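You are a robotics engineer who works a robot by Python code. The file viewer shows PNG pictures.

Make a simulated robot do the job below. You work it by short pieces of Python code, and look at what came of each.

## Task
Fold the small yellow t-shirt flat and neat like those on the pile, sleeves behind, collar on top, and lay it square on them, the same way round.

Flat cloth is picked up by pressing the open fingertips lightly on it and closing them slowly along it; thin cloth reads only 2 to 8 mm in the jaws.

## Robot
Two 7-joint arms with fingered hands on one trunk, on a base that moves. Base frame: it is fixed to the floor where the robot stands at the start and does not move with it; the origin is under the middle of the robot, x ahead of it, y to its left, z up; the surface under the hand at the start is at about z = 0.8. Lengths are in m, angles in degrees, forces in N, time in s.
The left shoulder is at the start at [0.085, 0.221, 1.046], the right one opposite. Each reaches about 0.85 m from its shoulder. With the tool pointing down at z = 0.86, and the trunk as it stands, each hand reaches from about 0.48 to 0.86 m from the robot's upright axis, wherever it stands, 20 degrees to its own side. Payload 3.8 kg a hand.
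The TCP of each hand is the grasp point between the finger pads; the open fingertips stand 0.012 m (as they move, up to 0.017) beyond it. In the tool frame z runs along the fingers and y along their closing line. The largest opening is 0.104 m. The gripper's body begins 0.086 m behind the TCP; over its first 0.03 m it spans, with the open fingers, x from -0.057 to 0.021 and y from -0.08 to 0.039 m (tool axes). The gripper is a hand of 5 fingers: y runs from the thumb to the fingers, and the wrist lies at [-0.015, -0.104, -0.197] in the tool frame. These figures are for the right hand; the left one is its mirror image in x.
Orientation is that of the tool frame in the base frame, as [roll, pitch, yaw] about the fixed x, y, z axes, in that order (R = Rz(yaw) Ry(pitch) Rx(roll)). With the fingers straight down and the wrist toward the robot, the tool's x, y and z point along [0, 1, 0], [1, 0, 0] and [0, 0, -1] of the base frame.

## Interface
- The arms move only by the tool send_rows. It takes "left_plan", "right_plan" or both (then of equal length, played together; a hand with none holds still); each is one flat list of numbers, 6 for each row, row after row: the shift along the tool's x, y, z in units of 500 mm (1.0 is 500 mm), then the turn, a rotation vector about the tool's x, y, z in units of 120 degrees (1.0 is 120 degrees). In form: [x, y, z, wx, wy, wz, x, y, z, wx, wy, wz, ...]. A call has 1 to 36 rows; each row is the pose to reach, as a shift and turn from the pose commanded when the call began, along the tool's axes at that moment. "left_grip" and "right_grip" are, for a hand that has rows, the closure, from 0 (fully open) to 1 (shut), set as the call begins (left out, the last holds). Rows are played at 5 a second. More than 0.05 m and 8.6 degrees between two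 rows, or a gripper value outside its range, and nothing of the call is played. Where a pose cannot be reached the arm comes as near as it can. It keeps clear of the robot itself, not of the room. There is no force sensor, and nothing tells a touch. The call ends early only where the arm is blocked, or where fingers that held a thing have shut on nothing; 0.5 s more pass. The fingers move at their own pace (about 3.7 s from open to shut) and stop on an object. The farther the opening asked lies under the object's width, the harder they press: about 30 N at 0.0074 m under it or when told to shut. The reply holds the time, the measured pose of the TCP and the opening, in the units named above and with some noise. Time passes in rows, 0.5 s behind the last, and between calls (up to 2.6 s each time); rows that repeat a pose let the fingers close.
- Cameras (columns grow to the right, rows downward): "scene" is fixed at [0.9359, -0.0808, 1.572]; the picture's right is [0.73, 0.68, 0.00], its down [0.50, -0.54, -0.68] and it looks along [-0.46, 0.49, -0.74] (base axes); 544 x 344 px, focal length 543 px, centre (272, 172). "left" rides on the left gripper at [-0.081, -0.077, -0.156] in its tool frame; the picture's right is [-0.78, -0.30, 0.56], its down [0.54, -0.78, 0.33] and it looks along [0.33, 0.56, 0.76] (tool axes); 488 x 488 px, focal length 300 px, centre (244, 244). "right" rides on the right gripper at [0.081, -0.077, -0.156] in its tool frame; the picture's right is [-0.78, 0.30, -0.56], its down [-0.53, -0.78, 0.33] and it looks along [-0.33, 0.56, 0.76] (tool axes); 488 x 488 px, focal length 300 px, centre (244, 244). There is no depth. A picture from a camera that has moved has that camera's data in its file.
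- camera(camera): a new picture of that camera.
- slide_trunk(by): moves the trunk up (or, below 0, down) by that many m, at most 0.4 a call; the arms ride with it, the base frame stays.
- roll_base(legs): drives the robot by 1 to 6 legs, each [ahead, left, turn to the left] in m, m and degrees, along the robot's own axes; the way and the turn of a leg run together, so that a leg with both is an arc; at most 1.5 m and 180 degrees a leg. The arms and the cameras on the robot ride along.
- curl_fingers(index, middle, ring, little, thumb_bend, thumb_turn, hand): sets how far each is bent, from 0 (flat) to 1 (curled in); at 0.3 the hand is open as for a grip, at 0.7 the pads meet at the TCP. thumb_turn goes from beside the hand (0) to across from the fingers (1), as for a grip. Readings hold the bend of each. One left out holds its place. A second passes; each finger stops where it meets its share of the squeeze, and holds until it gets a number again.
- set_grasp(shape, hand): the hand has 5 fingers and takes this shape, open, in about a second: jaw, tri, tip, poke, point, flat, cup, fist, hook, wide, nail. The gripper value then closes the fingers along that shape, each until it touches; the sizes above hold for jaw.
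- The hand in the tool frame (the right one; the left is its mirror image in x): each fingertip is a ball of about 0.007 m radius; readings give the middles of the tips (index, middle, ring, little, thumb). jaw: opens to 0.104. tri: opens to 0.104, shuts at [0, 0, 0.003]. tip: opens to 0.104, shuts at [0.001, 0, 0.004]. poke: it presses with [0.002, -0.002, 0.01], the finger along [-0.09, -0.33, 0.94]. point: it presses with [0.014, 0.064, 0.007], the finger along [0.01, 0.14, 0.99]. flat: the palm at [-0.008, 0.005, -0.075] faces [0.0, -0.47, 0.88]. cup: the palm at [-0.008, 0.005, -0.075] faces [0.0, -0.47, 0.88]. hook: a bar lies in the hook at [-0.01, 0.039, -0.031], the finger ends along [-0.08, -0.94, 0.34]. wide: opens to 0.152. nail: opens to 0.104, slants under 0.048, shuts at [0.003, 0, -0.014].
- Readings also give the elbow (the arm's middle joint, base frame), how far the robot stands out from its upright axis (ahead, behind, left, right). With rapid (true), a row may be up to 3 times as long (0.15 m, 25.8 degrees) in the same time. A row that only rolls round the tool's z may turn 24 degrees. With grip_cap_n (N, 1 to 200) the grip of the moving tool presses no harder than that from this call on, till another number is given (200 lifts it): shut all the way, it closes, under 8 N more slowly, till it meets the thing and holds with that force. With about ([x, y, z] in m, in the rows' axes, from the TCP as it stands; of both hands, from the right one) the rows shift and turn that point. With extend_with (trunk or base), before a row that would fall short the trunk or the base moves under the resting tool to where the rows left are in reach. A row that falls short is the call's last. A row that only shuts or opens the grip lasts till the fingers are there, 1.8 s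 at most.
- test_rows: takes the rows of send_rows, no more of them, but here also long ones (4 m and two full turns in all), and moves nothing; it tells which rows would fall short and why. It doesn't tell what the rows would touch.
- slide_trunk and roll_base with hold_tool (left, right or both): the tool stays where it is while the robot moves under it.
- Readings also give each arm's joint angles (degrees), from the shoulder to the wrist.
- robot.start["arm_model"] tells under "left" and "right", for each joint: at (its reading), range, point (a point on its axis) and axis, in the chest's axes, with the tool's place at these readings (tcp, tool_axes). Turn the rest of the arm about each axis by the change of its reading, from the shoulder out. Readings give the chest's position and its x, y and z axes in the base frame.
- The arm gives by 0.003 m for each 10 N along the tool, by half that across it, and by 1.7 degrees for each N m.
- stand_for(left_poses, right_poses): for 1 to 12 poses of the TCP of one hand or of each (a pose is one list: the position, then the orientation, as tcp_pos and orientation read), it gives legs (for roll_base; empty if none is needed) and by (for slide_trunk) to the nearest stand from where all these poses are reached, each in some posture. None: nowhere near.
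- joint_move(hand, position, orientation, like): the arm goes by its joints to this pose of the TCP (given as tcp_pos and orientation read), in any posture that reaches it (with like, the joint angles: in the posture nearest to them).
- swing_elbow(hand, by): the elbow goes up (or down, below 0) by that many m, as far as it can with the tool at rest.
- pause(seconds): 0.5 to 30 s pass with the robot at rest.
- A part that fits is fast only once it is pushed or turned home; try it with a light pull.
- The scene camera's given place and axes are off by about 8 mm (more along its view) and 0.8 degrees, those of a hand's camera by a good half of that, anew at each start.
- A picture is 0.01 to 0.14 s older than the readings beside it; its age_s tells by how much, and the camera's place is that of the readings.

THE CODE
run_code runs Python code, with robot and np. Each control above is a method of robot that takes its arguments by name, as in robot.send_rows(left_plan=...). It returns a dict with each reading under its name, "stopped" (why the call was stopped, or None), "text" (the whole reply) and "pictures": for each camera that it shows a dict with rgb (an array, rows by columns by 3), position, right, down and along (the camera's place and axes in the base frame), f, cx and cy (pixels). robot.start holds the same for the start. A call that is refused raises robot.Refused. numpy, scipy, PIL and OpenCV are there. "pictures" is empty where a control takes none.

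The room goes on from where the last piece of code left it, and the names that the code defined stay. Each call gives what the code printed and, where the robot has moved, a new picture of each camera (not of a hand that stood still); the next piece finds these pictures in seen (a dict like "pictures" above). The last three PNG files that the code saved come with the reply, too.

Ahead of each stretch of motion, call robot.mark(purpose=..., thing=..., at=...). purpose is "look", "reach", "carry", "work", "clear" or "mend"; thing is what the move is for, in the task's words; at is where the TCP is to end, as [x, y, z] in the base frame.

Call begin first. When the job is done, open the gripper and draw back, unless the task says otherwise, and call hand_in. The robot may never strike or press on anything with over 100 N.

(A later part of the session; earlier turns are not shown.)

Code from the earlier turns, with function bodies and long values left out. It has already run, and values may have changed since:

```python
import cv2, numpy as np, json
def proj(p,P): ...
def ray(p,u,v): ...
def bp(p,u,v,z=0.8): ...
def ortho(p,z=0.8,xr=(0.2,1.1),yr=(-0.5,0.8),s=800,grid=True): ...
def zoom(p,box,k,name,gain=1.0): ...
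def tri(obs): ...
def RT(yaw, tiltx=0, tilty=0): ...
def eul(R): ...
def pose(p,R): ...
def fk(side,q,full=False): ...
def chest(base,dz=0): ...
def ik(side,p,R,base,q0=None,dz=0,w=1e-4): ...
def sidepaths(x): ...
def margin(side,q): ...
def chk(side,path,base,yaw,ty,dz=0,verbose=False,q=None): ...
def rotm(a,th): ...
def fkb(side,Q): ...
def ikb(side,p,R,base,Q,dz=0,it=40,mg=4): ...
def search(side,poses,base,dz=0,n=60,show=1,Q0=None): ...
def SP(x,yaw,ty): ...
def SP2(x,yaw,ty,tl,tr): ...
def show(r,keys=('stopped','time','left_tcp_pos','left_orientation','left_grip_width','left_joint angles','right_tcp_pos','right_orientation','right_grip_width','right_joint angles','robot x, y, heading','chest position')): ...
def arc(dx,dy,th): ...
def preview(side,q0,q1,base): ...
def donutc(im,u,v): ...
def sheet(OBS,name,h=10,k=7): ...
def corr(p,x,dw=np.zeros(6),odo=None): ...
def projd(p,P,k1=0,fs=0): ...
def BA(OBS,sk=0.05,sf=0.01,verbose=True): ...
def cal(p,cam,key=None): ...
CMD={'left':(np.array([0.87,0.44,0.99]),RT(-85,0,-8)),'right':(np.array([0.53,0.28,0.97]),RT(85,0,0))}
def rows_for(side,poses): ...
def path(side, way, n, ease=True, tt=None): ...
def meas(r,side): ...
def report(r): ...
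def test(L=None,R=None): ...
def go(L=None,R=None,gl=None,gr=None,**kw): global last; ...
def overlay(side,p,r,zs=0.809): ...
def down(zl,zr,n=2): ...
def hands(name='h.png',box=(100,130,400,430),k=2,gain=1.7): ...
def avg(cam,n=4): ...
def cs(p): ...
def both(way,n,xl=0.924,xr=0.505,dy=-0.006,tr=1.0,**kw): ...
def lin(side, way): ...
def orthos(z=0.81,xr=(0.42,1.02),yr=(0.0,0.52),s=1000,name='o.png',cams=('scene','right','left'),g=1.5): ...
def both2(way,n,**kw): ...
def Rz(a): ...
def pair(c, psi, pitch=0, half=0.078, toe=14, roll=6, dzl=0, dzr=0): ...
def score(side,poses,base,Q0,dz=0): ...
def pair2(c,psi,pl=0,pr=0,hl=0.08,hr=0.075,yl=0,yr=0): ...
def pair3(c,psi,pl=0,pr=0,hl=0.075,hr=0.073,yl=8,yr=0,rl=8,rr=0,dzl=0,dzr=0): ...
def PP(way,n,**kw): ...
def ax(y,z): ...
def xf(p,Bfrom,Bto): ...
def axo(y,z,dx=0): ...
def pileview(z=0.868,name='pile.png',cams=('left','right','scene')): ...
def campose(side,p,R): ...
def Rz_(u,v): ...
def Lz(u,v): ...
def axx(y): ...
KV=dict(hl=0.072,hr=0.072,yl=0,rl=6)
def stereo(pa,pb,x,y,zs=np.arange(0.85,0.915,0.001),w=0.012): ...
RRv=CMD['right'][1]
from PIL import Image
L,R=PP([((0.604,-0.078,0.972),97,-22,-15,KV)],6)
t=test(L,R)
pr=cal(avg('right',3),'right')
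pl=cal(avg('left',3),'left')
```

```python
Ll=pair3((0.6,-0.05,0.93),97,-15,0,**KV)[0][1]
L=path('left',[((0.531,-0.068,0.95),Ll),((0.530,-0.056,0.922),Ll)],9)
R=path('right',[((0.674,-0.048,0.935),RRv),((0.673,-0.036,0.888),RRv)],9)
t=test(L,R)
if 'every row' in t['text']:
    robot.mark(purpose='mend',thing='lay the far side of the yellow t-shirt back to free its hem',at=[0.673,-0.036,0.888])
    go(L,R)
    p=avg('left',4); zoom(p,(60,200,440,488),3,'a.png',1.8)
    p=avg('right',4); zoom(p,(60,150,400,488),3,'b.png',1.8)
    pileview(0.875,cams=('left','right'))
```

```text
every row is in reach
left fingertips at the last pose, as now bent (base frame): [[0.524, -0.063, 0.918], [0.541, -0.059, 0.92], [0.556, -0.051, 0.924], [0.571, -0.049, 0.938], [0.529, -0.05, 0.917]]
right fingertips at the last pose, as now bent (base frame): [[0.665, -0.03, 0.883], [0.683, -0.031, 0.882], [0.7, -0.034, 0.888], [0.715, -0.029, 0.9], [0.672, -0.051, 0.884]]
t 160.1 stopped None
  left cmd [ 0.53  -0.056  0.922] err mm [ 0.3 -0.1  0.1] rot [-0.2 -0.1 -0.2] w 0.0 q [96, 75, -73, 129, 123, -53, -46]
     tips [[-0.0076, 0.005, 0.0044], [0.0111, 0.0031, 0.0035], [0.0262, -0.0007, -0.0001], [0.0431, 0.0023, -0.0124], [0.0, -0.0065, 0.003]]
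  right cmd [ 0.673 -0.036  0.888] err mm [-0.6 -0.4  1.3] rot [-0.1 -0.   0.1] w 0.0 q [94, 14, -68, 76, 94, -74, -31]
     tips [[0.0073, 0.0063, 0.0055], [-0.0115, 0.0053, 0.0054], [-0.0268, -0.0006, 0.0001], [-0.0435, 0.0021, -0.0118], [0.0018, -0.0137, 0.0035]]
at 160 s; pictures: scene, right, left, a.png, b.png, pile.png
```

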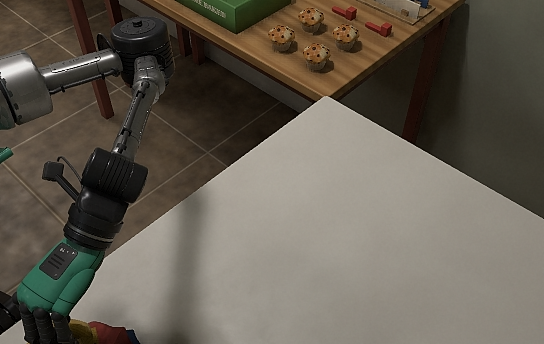

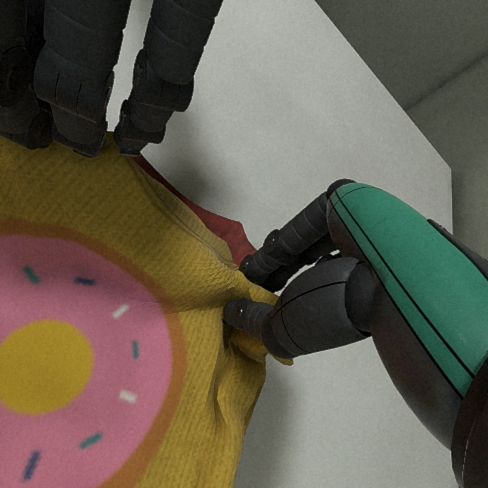

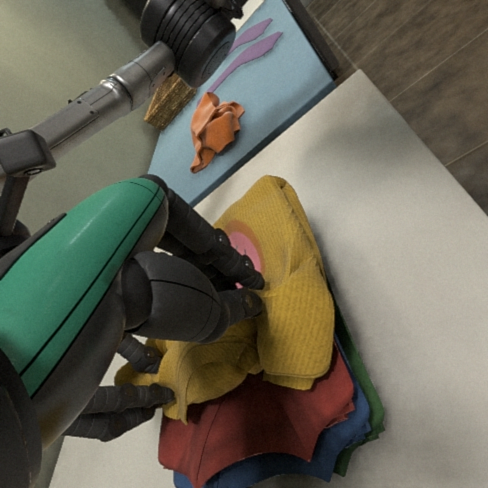

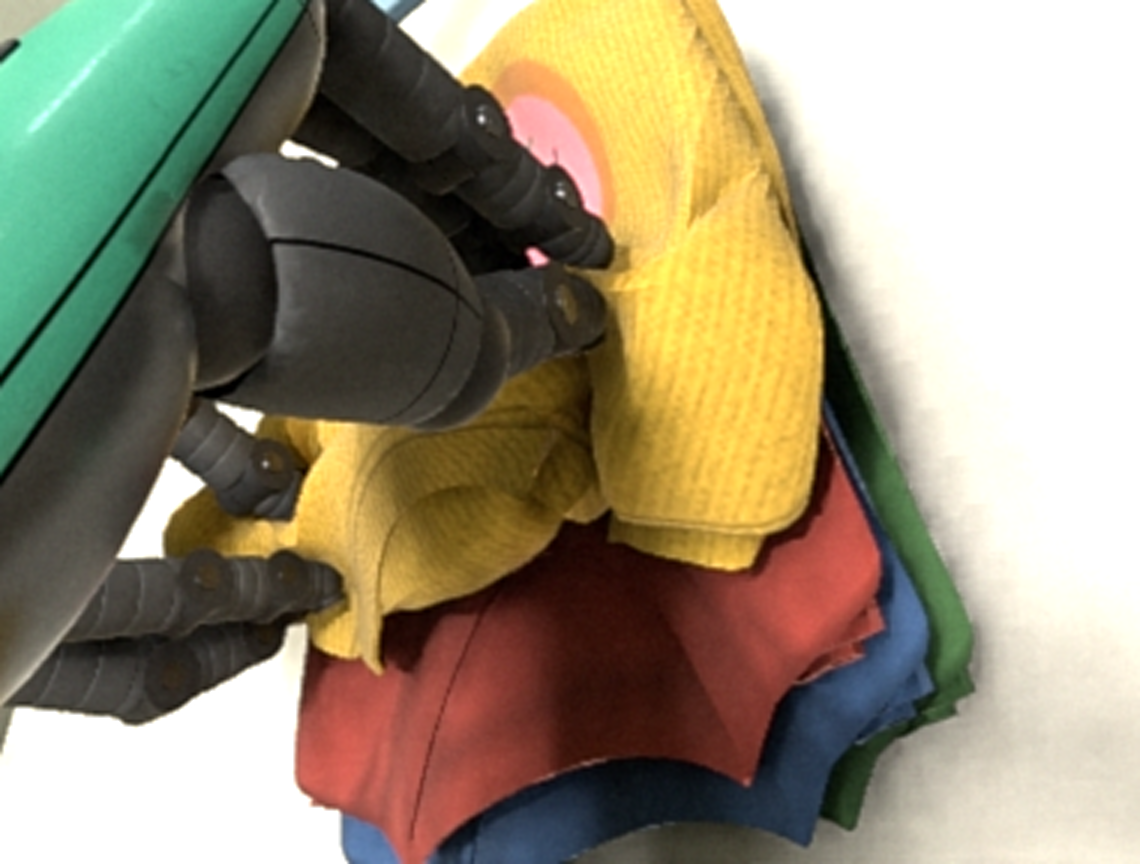

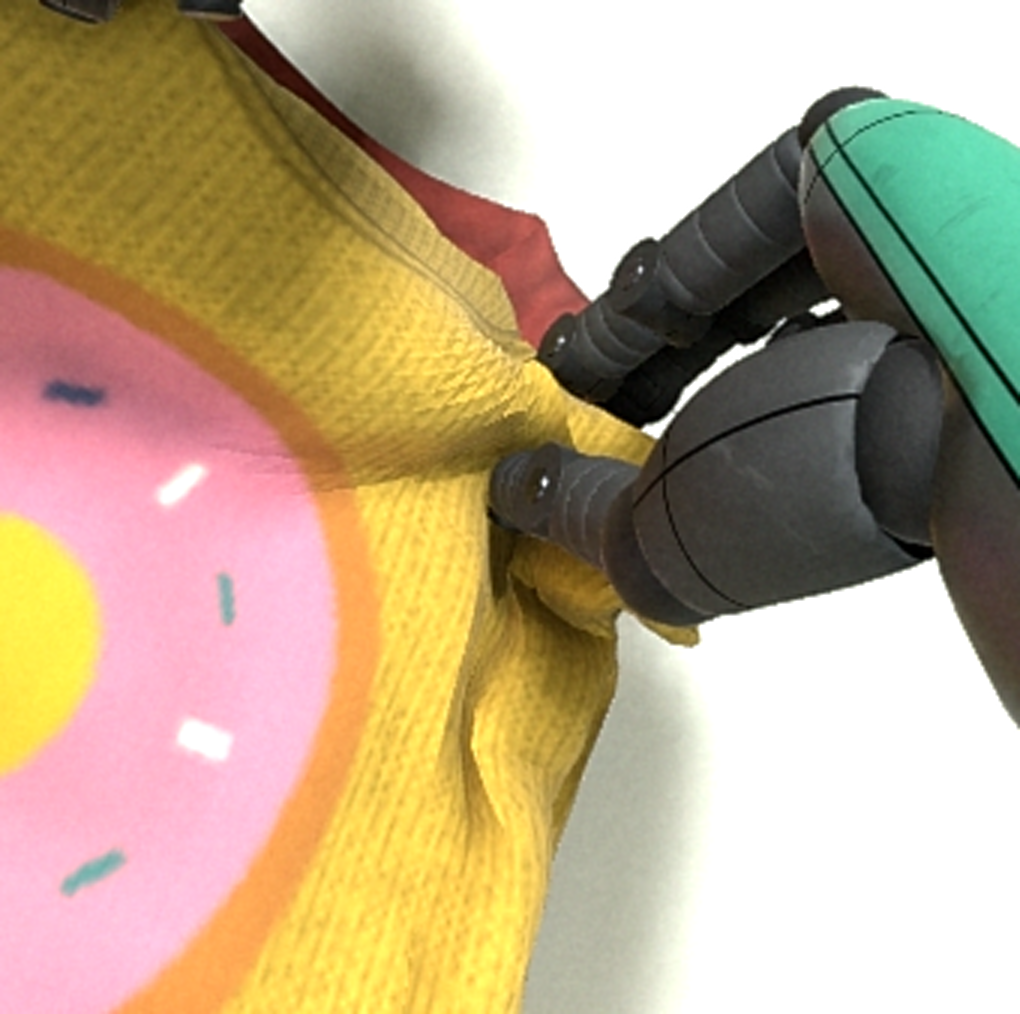

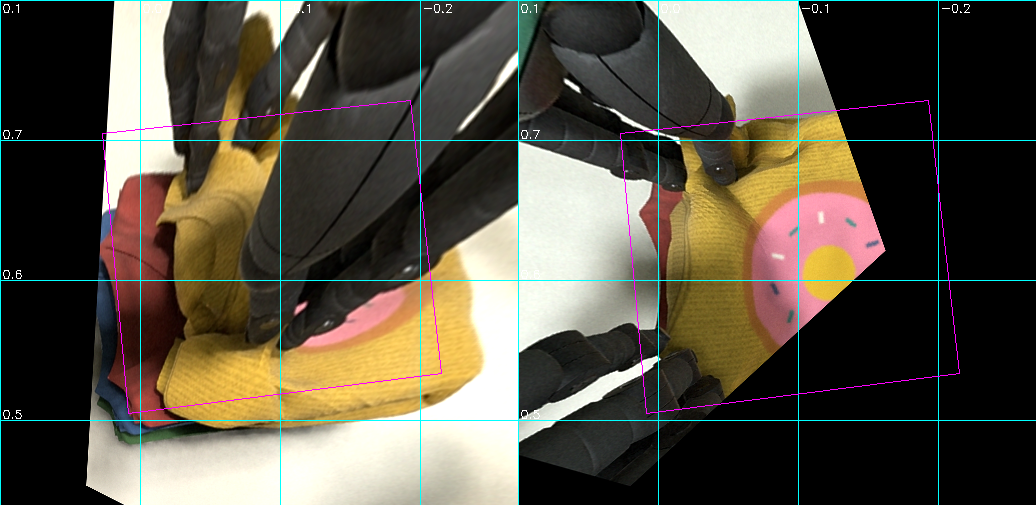

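```python
u=Rz(97)@np.array([1,0,0.]); p0=CMD['right'][0].copy()
R=lin('right',[(1,p0,RRv),(7,p0+u*0.018+[0,0,-0.001],RRv),(4,p0+u*0.018+[0,0,0.03],RRv)])
t=test(None,R)
if 'every row' in t['text']:
    go(None,R,None,0.48)
    p=avg('left',4); zoom(p,(60,200,440,488),3,'a.png',1.8)
    p=avg('right',4); zoom(p,(60,150,400,488),3,'b.png',1.8)
    pileview(0.875,cams=('left','right'))
```

```text
every row is in reach
right fingertips at the last pose, as now bent (base frame): [[0.663, -0.012, 0.913], [0.681, -0.012, 0.912], [0.697, -0.016, 0.918], [0.713, -0.011, 0.93], [0.67, -0.032, 0.914]]
t 163.5 stopped None
  left cmd [ 0.53  -0.056  0.922] err mm [0.6 0.  0.3] rot [-0.2 -0.1 -0.1] w 0.0 q [97, 75, -73, 129, 123, -54, -45]
     tips [[-0.0076, 0.005, 0.0044], [0.0111, 0.0031, 0.0035], [0.0262, -0.0007, -0.0001], [0.0431, 0.0023, -0.0124], [0.0, -0.0065, 0.003]]
  right cmd [ 0.6708 -0.0181  0.918 ] err mm [ 0.1 -0.1 -0.3] rot [-0.1  0.1  0. ] w 0.0546 q [99, 10, -68, 72, 95, -76, -30]
     tips [[0.006, 0.034, 0.0045], [-0.0109, 0.0346, 0.004], [-0.0267, 0.035, 0.0002], [-0.0428, 0.0375, -0.0118], [-0.0005, -0.0351, 0.0034]]
at 164 s; pictures: scene, right, a.png, b.png, pile.png
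```

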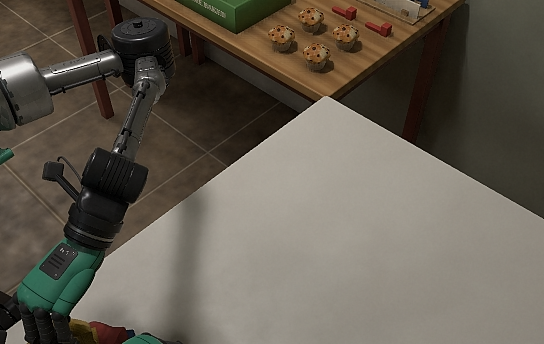

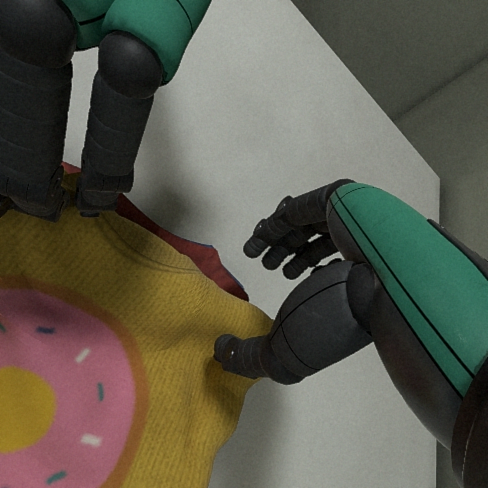

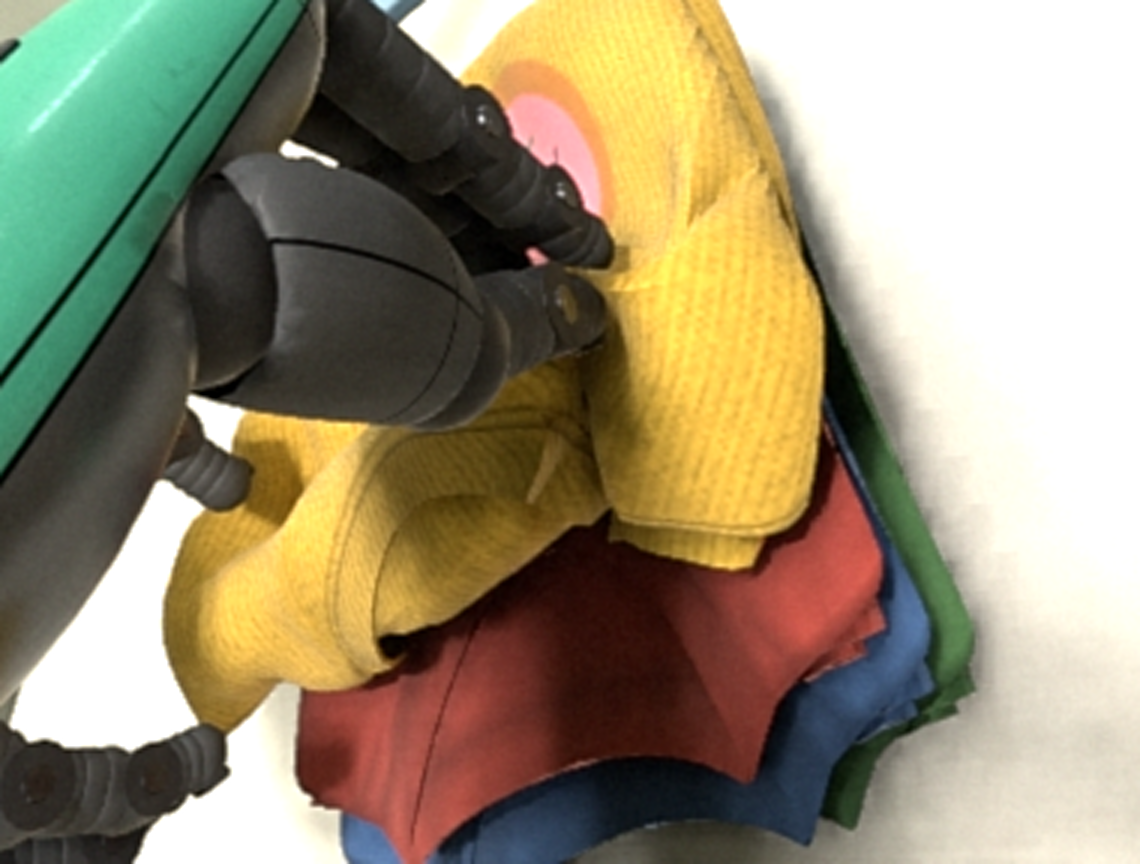

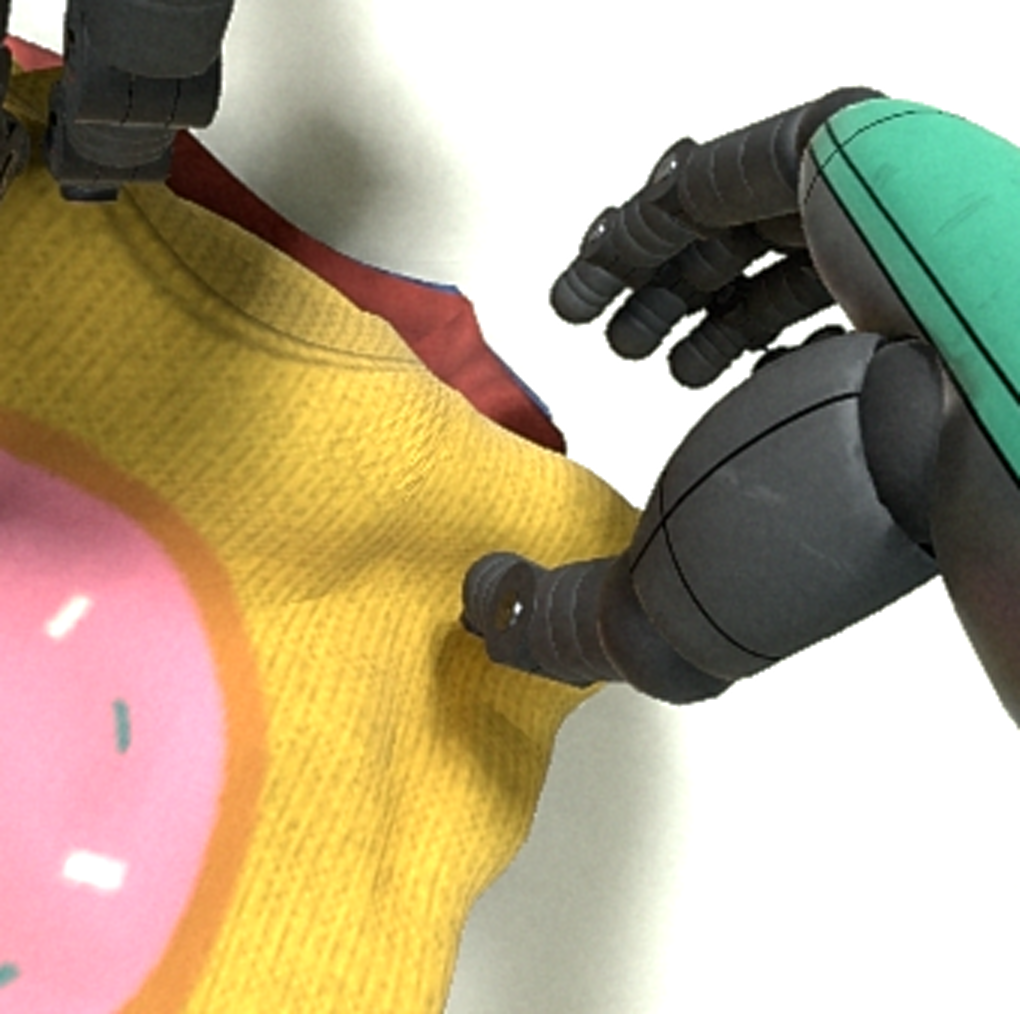

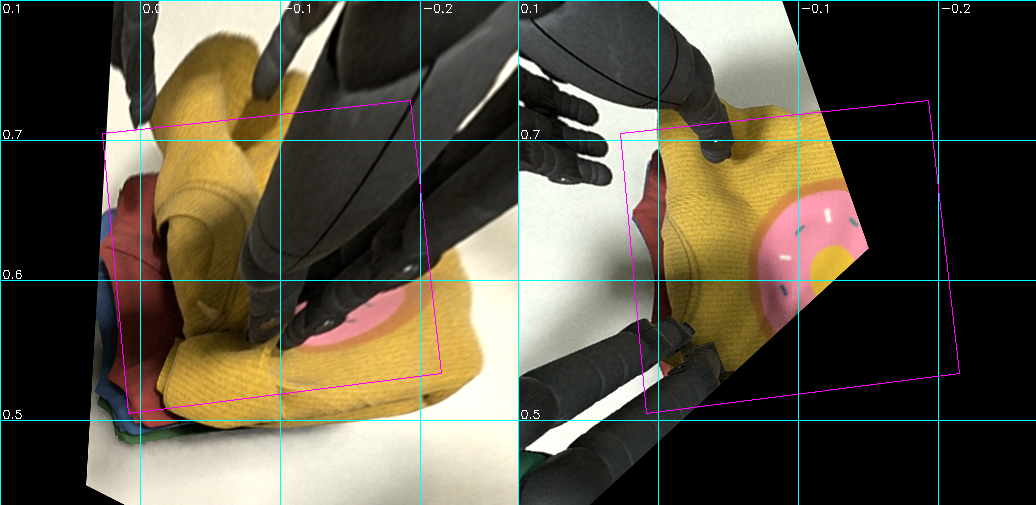

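```python
pr=cal(avg('right',4),'right'); pl=cal(avg('left',4),'left')
f=lambda u,v:(60+u/3,200+v/3); g=lambda u,v:(60+u/3,150+v/3)
print('collar seam end',tri([(pl,*f(385,672)),(pr,*g(420,365))]))
print('collar tip',tri([(pl,*f(400,660)),(pr,*g(385,320))]))
print('red tip',tri([(pl,*f(415,862)),(pr,*g(462,292))]))
print('red corner',tri([(pl,*f(300,790)),(pr,*g(565,440))]))
for nm,uv in dict(a=(165,600),b=(228,735),c=(190,520),d=(290,685),e=(240,420),valley=(290,500)).items():
    print(nm,[np.round(bp(pl,*f(*uv),z),3) for z in (0.86,0.88,0.90)])
for nm,uv in dict(a=(640,510),b=(600,685),c=(555,735),d=(530,840),e=(465,920),ridge=(560,500),valley=(450,660)).items():
    print(nm,[np.round(bp(pr,*g(*uv),z),3) for z in (0.86,0.88,0.90)])
ims=[]
for z in (0.865,0.88,0.895):
    a=ortho(pl,z,(0.6,0.8),(-0.12,0.05),2000); b=ortho(pr,z,(0.6,0.8),(-0.12,0.05),2000)
    ims.append(np.vstack([a*1.8,b*1.6]))
Image.fromarray(np.clip(np.hstack(ims),0,255).astype(np.uint8)).save('o.png')
```

```text
collar seam end (array([ 0.6452, -0.009 ,  0.8735]), [array([-4.4,  4.4]), array([-5.7,  1.8])])
collar tip (array([ 0.6305, -0.0086,  0.8801]), [array([-4.3,  4.5]), array([-5.8,  1.8])])
red tip (array([0.6498, 0.0291, 0.8542]), [array([-3.2,  3.5]), array([-3.3,  1.2])])
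red corner (array([0.6978, 0.0097, 0.8588]), [array([-2.7,  2.5]), array([-2.9,  1.1])])
a [array([ 0.806, -0.064,  0.86 ]), array([ 0.763, -0.052,  0.88 ]), array([ 0.721, -0.041,  0.9  ])]
b [array([ 0.738, -0.01 ,  0.86 ]), array([ 0.703, -0.004,  0.88 ]), array([0.668, 0.002, 0.9  ])]
c [array([ 0.8  , -0.094,  0.86 ]), array([ 0.759, -0.079,  0.88 ]), array([ 0.717, -0.064,  0.9  ])]
d [array([ 0.706, -0.02 ,  0.86 ]), array([ 0.674, -0.013,  0.88 ]), array([ 0.643, -0.006,  0.9  ])]
e [array([ 0.775, -0.13 ,  0.86 ]), array([ 0.736, -0.111,  0.88 ]), array([ 0.698, -0.092,  0.9  ])]
valley [array([ 0.724, -0.082,  0.86 ]), array([ 0.69 , -0.068,  0.88 ]), array([ 0.657, -0.054,  0.9  ])]
a [array([0.731, 0.009, 0.86 ]), array([ 0.719, -0.002,  0.88 ]), array([ 0.706, -0.013,  0.9  ])]
b [array([ 0.739, -0.04 ,  0.86 ]), array([ 0.726, -0.046,  0.88 ]), array([ 0.713, -0.053,  0.9  ])]
c [array([ 0.732, -0.057,  0.86 ]), array([ 0.72 , -0.061,  0.88 ]), array([ 0.707, -0.066,  0.9  ])]
d [array([ 0.736, -0.08 ,  0.86 ]), array([ 0.723, -0.082,  0.88 ]), array([ 0.711, -0.085,  0.9  ])]
e [array([ 0.728, -0.1  ,  0.86 ]), array([ 0.716, -0.101,  0.88 ]), array([ 0.704, -0.101,  0.9  ])]
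ridge [array([ 0.706, -0.004,  0.86 ]), array([ 0.696, -0.014,  0.88 ]), array([ 0.686, -0.024,  0.9  ])]
valley [array([ 0.697, -0.056,  0.86 ]), array([ 0.688, -0.061,  0.88 ]), array([ 0.679, -0.066,  0.9  ])]
at 164 s; pictures: o.png
```

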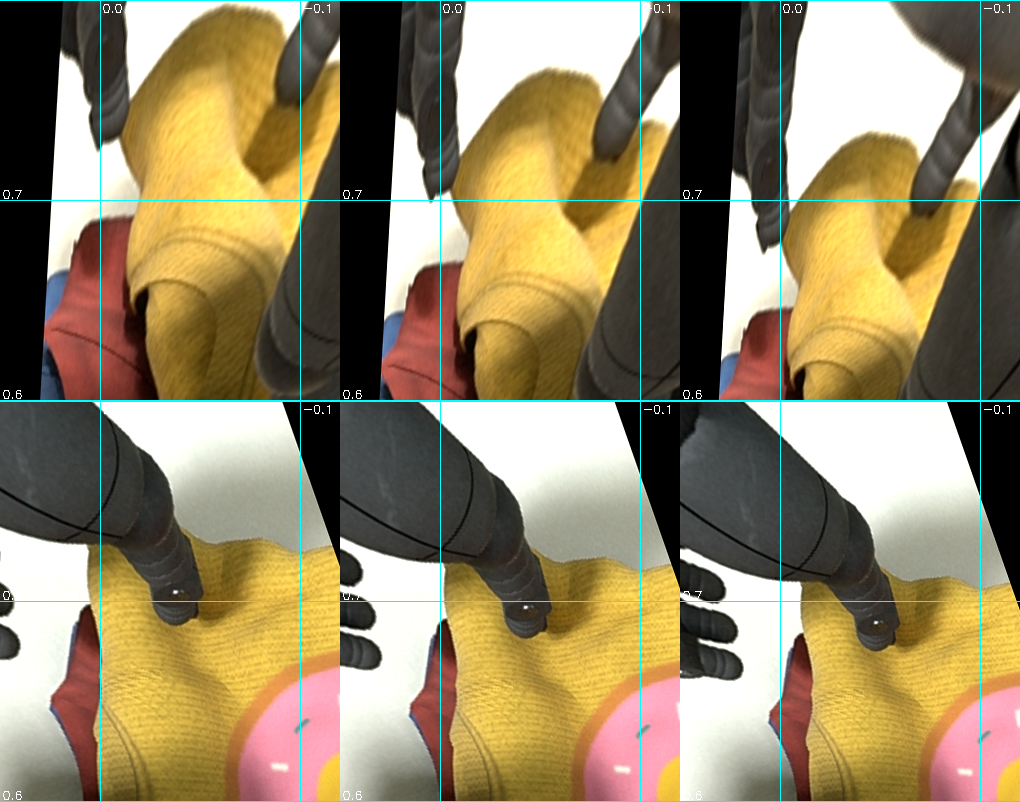

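```python
pt=np.array([0.698,-0.036,0.896])
R=path('right',[((0.692,-0.033,0.915),RRv),(pt,RRv)],5)
t=test(None,R)
if 'every row' in t['text']:
    robot.mark(purpose='mend',thing='pinch only the far shoulder of the yellow t-shirt',at=list(pt))
    go(None,R)
    R=lin('right',[(9,pt,RRv)])
    go(None,R,None,1.0)
    p=avg('left',4); zoom(p,(60,200,440,488),3,'a.png',1.8)
    p=avg('right',4); zoom(p,(60,150,400,488),3,'b.png',1.8)
```

```text
every row is in reach
right fingertips at the last pose, as now bent (base frame): [[0.687, -0.003, 0.892], [0.704, 0.0, 0.892], [0.72, 0.002, 0.896], [0.736, 0.006, 0.908], [0.702, -0.071, 0.893]]
t 164.9 stopped None
  left cmd [ 0.53  -0.056  0.922] err mm [0.6 0.1 0.2] rot [-0.1 -0.1 -0.1] w 0.0 q [97, 75, -73, 129, 123, -54, -46]
     tips [[-0.0076, 0.005, 0.0044], [0.0111, 0.0031, 0.0035], [0.0262, -0.0007, -0.0001], [0.0431, 0.0023, -0.0124], [0.0, -0.0065, 0.003]]
  right cmd [ 0.698 -0.036  0.896] err mm [-0.6  0.  -0.4] rot [-0.1  0.1  0. ] w 0.0546 q [96, 11, -67, 68, 95, -76, -36]
     tips [[0.006, 0.034, 0.0045], [-0.0109, 0.0346, 0.004], [-0.0267, 0.035, 0.0002], [-0.0428, 0.0375, -0.0118], [-0.0005, -0.0351, 0.0034]]
t 168.9 stopped None
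  left cmd [ 0.53  -0.056  0.922] err mm [0.5 0.  0.2] rot [-0.1 -0.1 -0.1] w 0.0 q [97, 75, -73, 129, 123, -54, -46]
     tips [[-0.0076, 0.005, 0.0044], [0.0111, 0.0031, 0.0035], [0.0262, -0.0007, -0.0001], [0.0431, 0.0023, -0.0124], [0.0, -0.0065, 0.003]]
  right cmd [ 0.698 -0.036  0.896] err mm [-0.7  0.1  0.1] rot [-0.1  0.1  0. ] w 0.0 q [96, 11, -67, 68, 95, -76, -36]
     tips [[0.0065, 0.0055, 0.0057], [-0.0091, 0.005, 0.0058], [-0.0284, 0.0009, 0.0005], [-0.0429, 0.0024, -0.0121], [0.0014, -0.0165, 0.0039]]
at 169 s; pictures: scene, right, a.png, b.png
```

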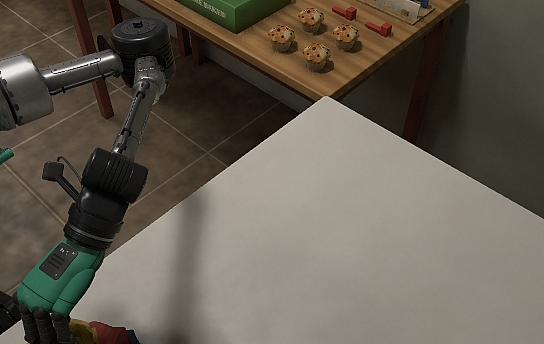

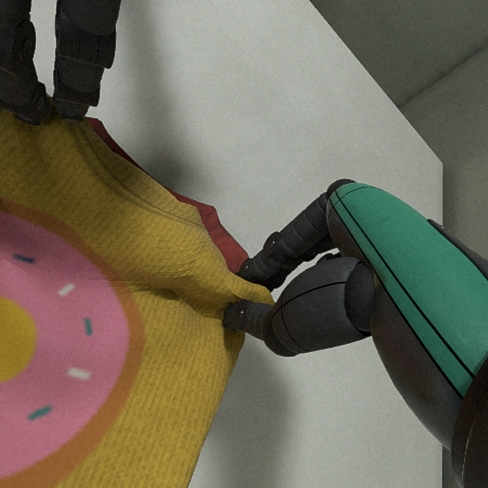

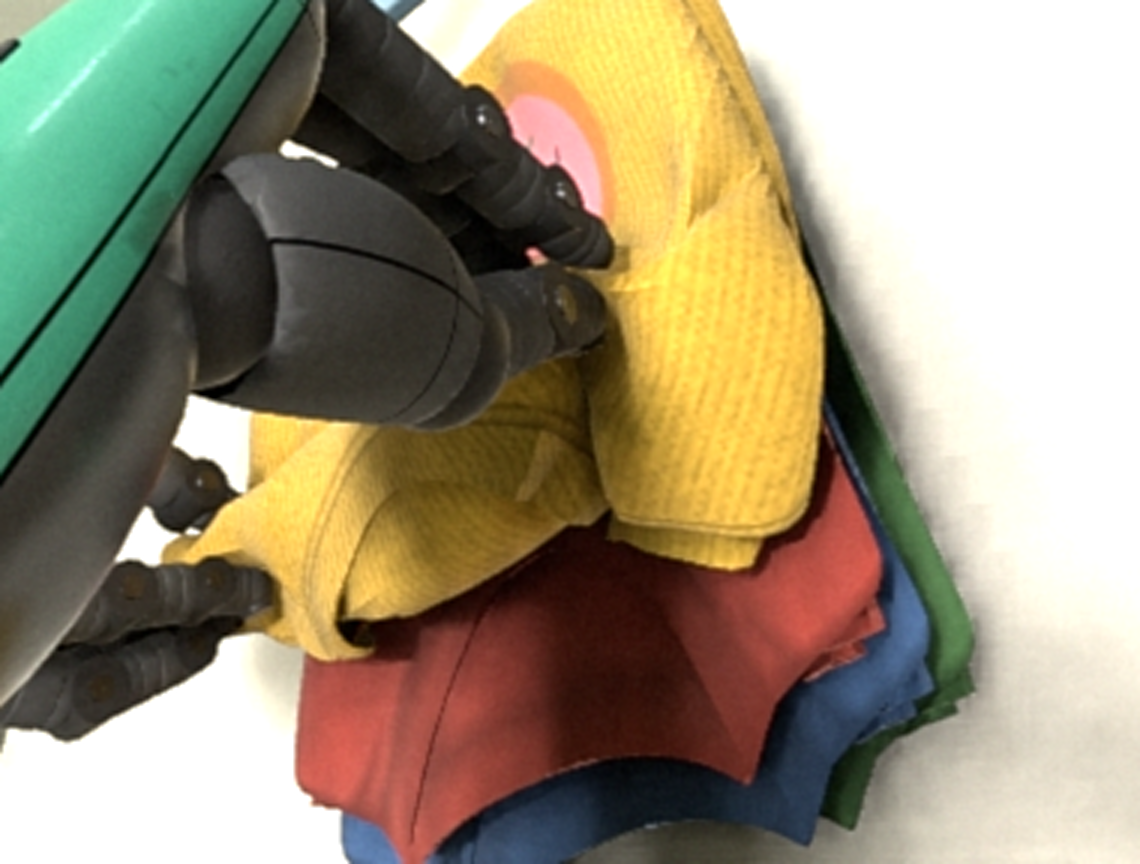

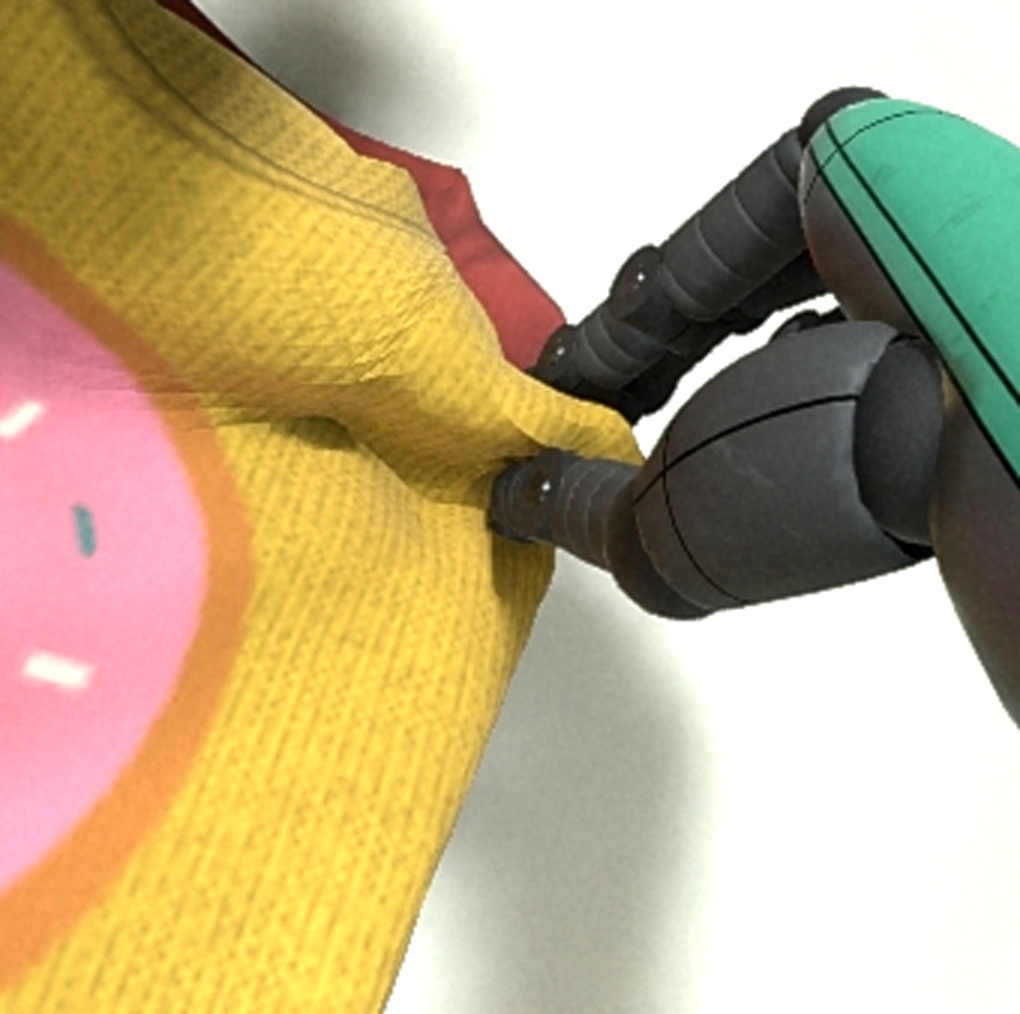

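```python
KV2=dict(hl=0.082,hr=0.084,yl=0,rl=6)
L,R=PP([((0.612,-0.055,0.94),97,-18,-6,KV2),((0.613,-0.072,0.968),97,-22,-14,KV2)],7)
t=test(L,R)
if 'every row' in t['text']:
    robot.mark(purpose='mend',thing='turn back the top half of the yellow t-shirt to tuck its sleeves in',at=[0.613,-0.072,0.968])
    go(L,R)
    p=avg('left',4); zoom(p,(60,200,440,488),3,'a.png',1.8)
```

```text
every row is in reach
left fingertips at the last pose, as now bent (base frame): [[0.526, -0.09, 0.965], [0.543, -0.085, 0.966], [0.558, -0.077, 0.97], [0.572, -0.073, 0.984], [0.531, -0.077, 0.963]]
right fingertips at the last pose, as now bent (base frame): [[0.69, -0.059, 0.962], [0.704, -0.057, 0.961], [0.724, -0.057, 0.968], [0.738, -0.052, 0.979], [0.697, -0.078, 0.968]]
t 171.2 stopped None
  left cmd [ 0.5316 -0.082   0.968 ] err mm [-0.4 -0.5 -0.2] rot [ 0.  -0.1 -0.2] w 0.0 q [97, 73, -69, 129, 129, -50, -44]
     tips [[-0.0076, 0.005, 0.0044], [0.0111, 0.0031, 0.0035], [0.0262, -0.0007, -0.0001], [0.0431, 0.0023, -0.0124], [0.0, -0.0065, 0.003]]
  right cmd [ 0.6964 -0.0618  0.968 ] err mm [-0.4 -0.6 -0.4] rot [ 0.1 -0.2 -0.2] w 0.0 q [109, 5, -70, 60, 96, -90, -33]
     tips [[0.0062, 0.0045, 0.0043], [-0.0143, 0.0043, 0.0054], [-0.0284, 0.0009, 0.0005], [-0.0429, 0.0024, -0.0121], [0.0004, -0.0168, 0.0042]]
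at 171 s; pictures: scene, right, left, a.png
```

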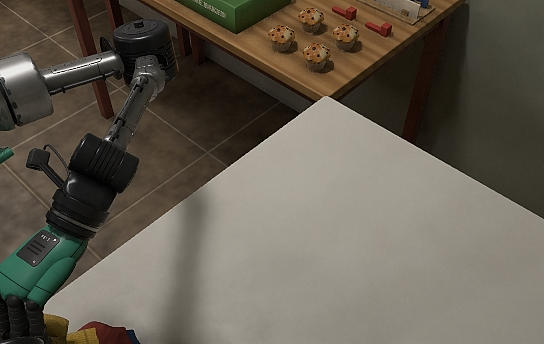

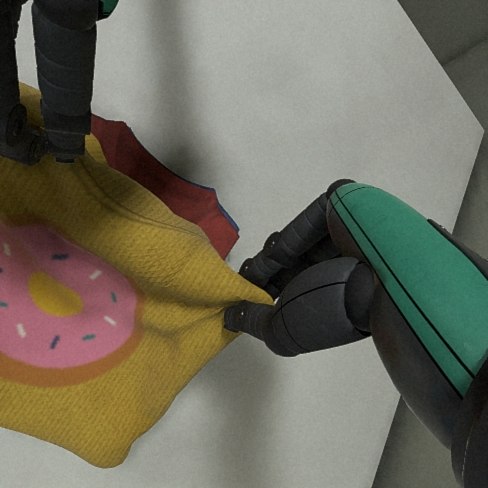

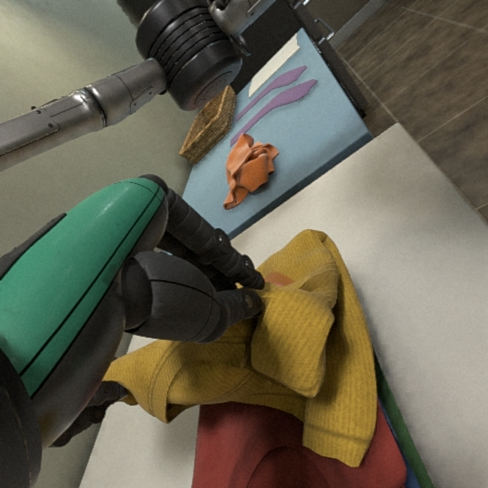

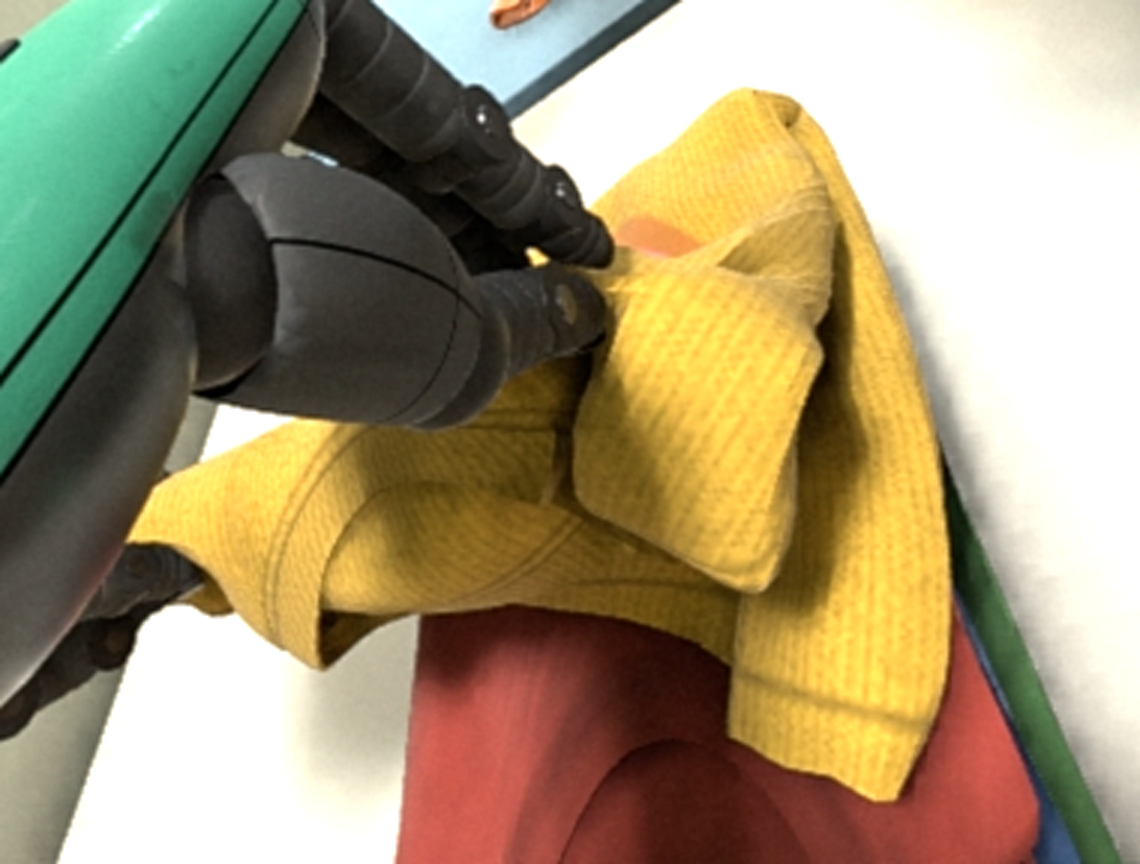

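```python
p=avg('left',10); zoom(p,(90,330,330,470),5,'a.png',2.3)
p2=avg('right',8); zoom(p2,(60,250,300,488),4,'b.png',2.0)
pl=cal(p,'left'); f=lambda u,v:(60+u/3,200+v/3)
for uv in [(730,660),(670,632),(610,614),(540,606),(420,616),(890,800),(732,737)]:
    print(uv,[np.round(bp(pl,*f(*uv),z),3) for z in (0.86,0.88,0.90,0.92)])
print(pl['position'])
```

```text
(730, 660) [array([ 0.571, -0.048,  0.86 ]), array([ 0.557, -0.041,  0.88 ]), array([ 0.543, -0.033,  0.9  ]), array([ 0.528, -0.025,  0.92 ])]
(670, 632) [array([ 0.59 , -0.058,  0.86 ]), array([ 0.574, -0.05 ,  0.88 ]), array([ 0.558, -0.041,  0.9  ]), array([ 0.542, -0.033,  0.92 ])]
(610, 614) [array([ 0.613, -0.067,  0.86 ]), array([ 0.595, -0.058,  0.88 ]), array([ 0.577, -0.049,  0.9  ]), array([ 0.558, -0.04 ,  0.92 ])]
(540, 606) [array([ 0.643, -0.076,  0.86 ]), array([ 0.622, -0.066,  0.88 ]), array([ 0.601, -0.056,  0.9  ]), array([ 0.58 , -0.046,  0.92 ])]
(420, 616) [array([ 0.705, -0.085,  0.86 ]), array([ 0.679, -0.074,  0.88 ]), array([ 0.652, -0.063,  0.9  ]), array([ 0.625, -0.052,  0.92 ])]
(890, 800) [array([ 0.533, -0.015,  0.86 ]), array([ 0.523, -0.011,  0.88 ]), array([ 0.512, -0.006,  0.9  ]), array([ 0.501, -0.002,  0.92 ])]
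(732, 737) [array([ 0.572, -0.031,  0.86 ]), array([ 0.558, -0.025,  0.88 ]), array([ 0.544, -0.019,  0.9  ]), array([ 0.529, -0.013,  0.92 ])]
[0.419892   0.03230611 1.07396826]
at 171 s; pictures: a.png, b.png
```

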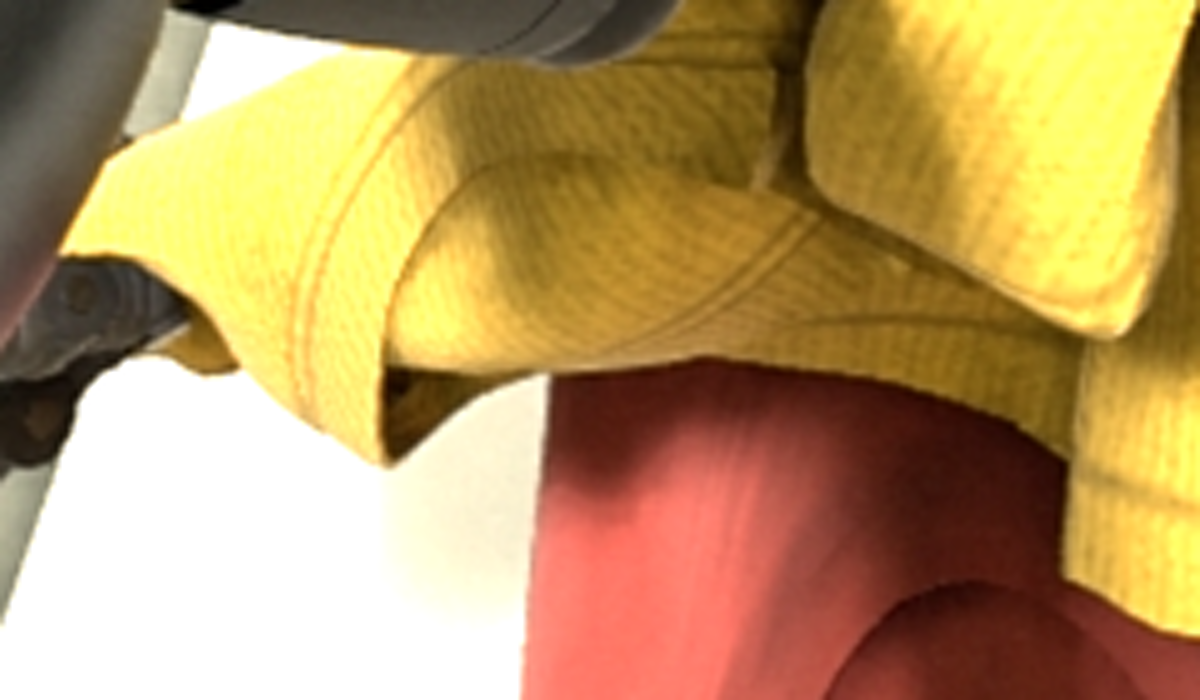

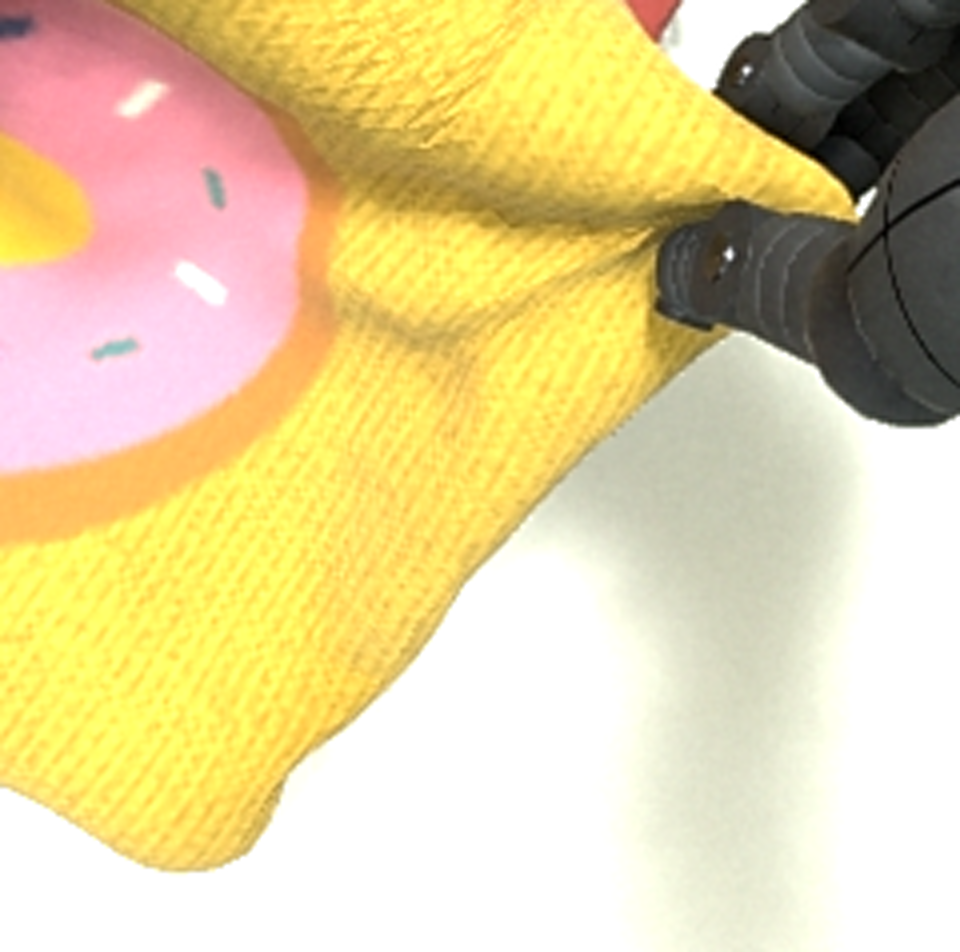

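```python
Ll=pair3((0.6,-0.05,0.93),97,-18,0,**KV)[0][1]
L=path('left',[((0.531,-0.054,0.928),Ll)],6)
R=path('right',[((0.694,-0.040,0.93),RRv)],6)
t=test(L,R)
if 'every row' in t['text']:
    robot.mark(purpose='mend',thing='let the far hem of the yellow t-shirt drop out of the pinch',at=[0.694,-0.04,0.93])
    go(L,R)
    R=lin('right',[(8,(0.691,-0.025,0.94),RRv)])
    go(None,R,None,0.4)
    p=avg('left',4); zoom(p,(60,200,440,488),3,'a.png',1.8)
    p=avg('right',4); zoom(p,(60,150,400,488),3,'b.png',1.8)
    pileview(0.878,cams=('left','right'))
```

```text
every row is in reach
left fingertips at the last pose, as now bent (base frame): [[0.525, -0.062, 0.924], [0.542, -0.057, 0.926], [0.557, -0.049, 0.93], [0.572, -0.046, 0.944], [0.53, -0.049, 0.923]]
right fingertips at the last pose, as now bent (base frame): [[0.687, -0.037, 0.925], [0.707, -0.034, 0.925], [0.721, -0.036, 0.93], [0.736, -0.033, 0.942], [0.696, -0.056, 0.926]]
t 173.2 stopped None
  left cmd [ 0.531 -0.054  0.928] err mm [-0.3 -0.2 -0.1] rot [ 0.  -0.2 -0.2] w 0.0 q [93, 76, -70, 129, 126, -52, -49]
     tips [[-0.0076, 0.005, 0.0044], [0.0111, 0.0031, 0.0035], [0.0262, -0.0007, -0.0001], [0.0431, 0.0023, -0.0124], [0.0, -0.0065, 0.003]]
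  right cmd [ 0.694 -0.04   0.93 ] err mm [ 0.5 -0.3  0. ] rot [ 0.1 -0.1  0. ] w 0.0 q [99, 11, -65, 69, 96, -78, -34]
     tips [[0.0056, 0.0048, 0.0052], [-0.0139, 0.0039, 0.0065], [-0.0284, 0.0009, 0.0005], [-0.0429, 0.0024, -0.0121], [0.0006, -0.0152, 0.0038]]
t 175.2 stopped None
  left cmd [ 0.531 -0.054  0.928] err mm [-0.2 -0.4  0.1] rot [ 0.  -0.2 -0.1] w 0.0 q [93, 76, -70, 129, 126, -52, -49]
     tips [[-0.0076, 0.005, 0.0044], [0.0111, 0.0031, 0.0035], [0.0262, -0.0007, -0.0001], [0.0431, 0.0023, -0.0124], [0.0, -0.0065, 0.003]]
  right cmd [ 0.691 -0.025  0.94 ] err mm [-0.1  0.2  0.2] rot [ 0.1 -0.1  0.1] w 0.0616 q [100, 8, -65, 66, 96, -79, -34]
     tips [[0.0057, 0.0393, 0.0038], [-0.0104, 0.0381, 0.0039], [-0.0275, 0.0391, 0.0005], [-0.0416, 0.0411, -0.0126], [-0.0002, -0.039, 0.0027]]
at 175 s; pictures: scene, right, left, a.png, b.png, pile.png
```

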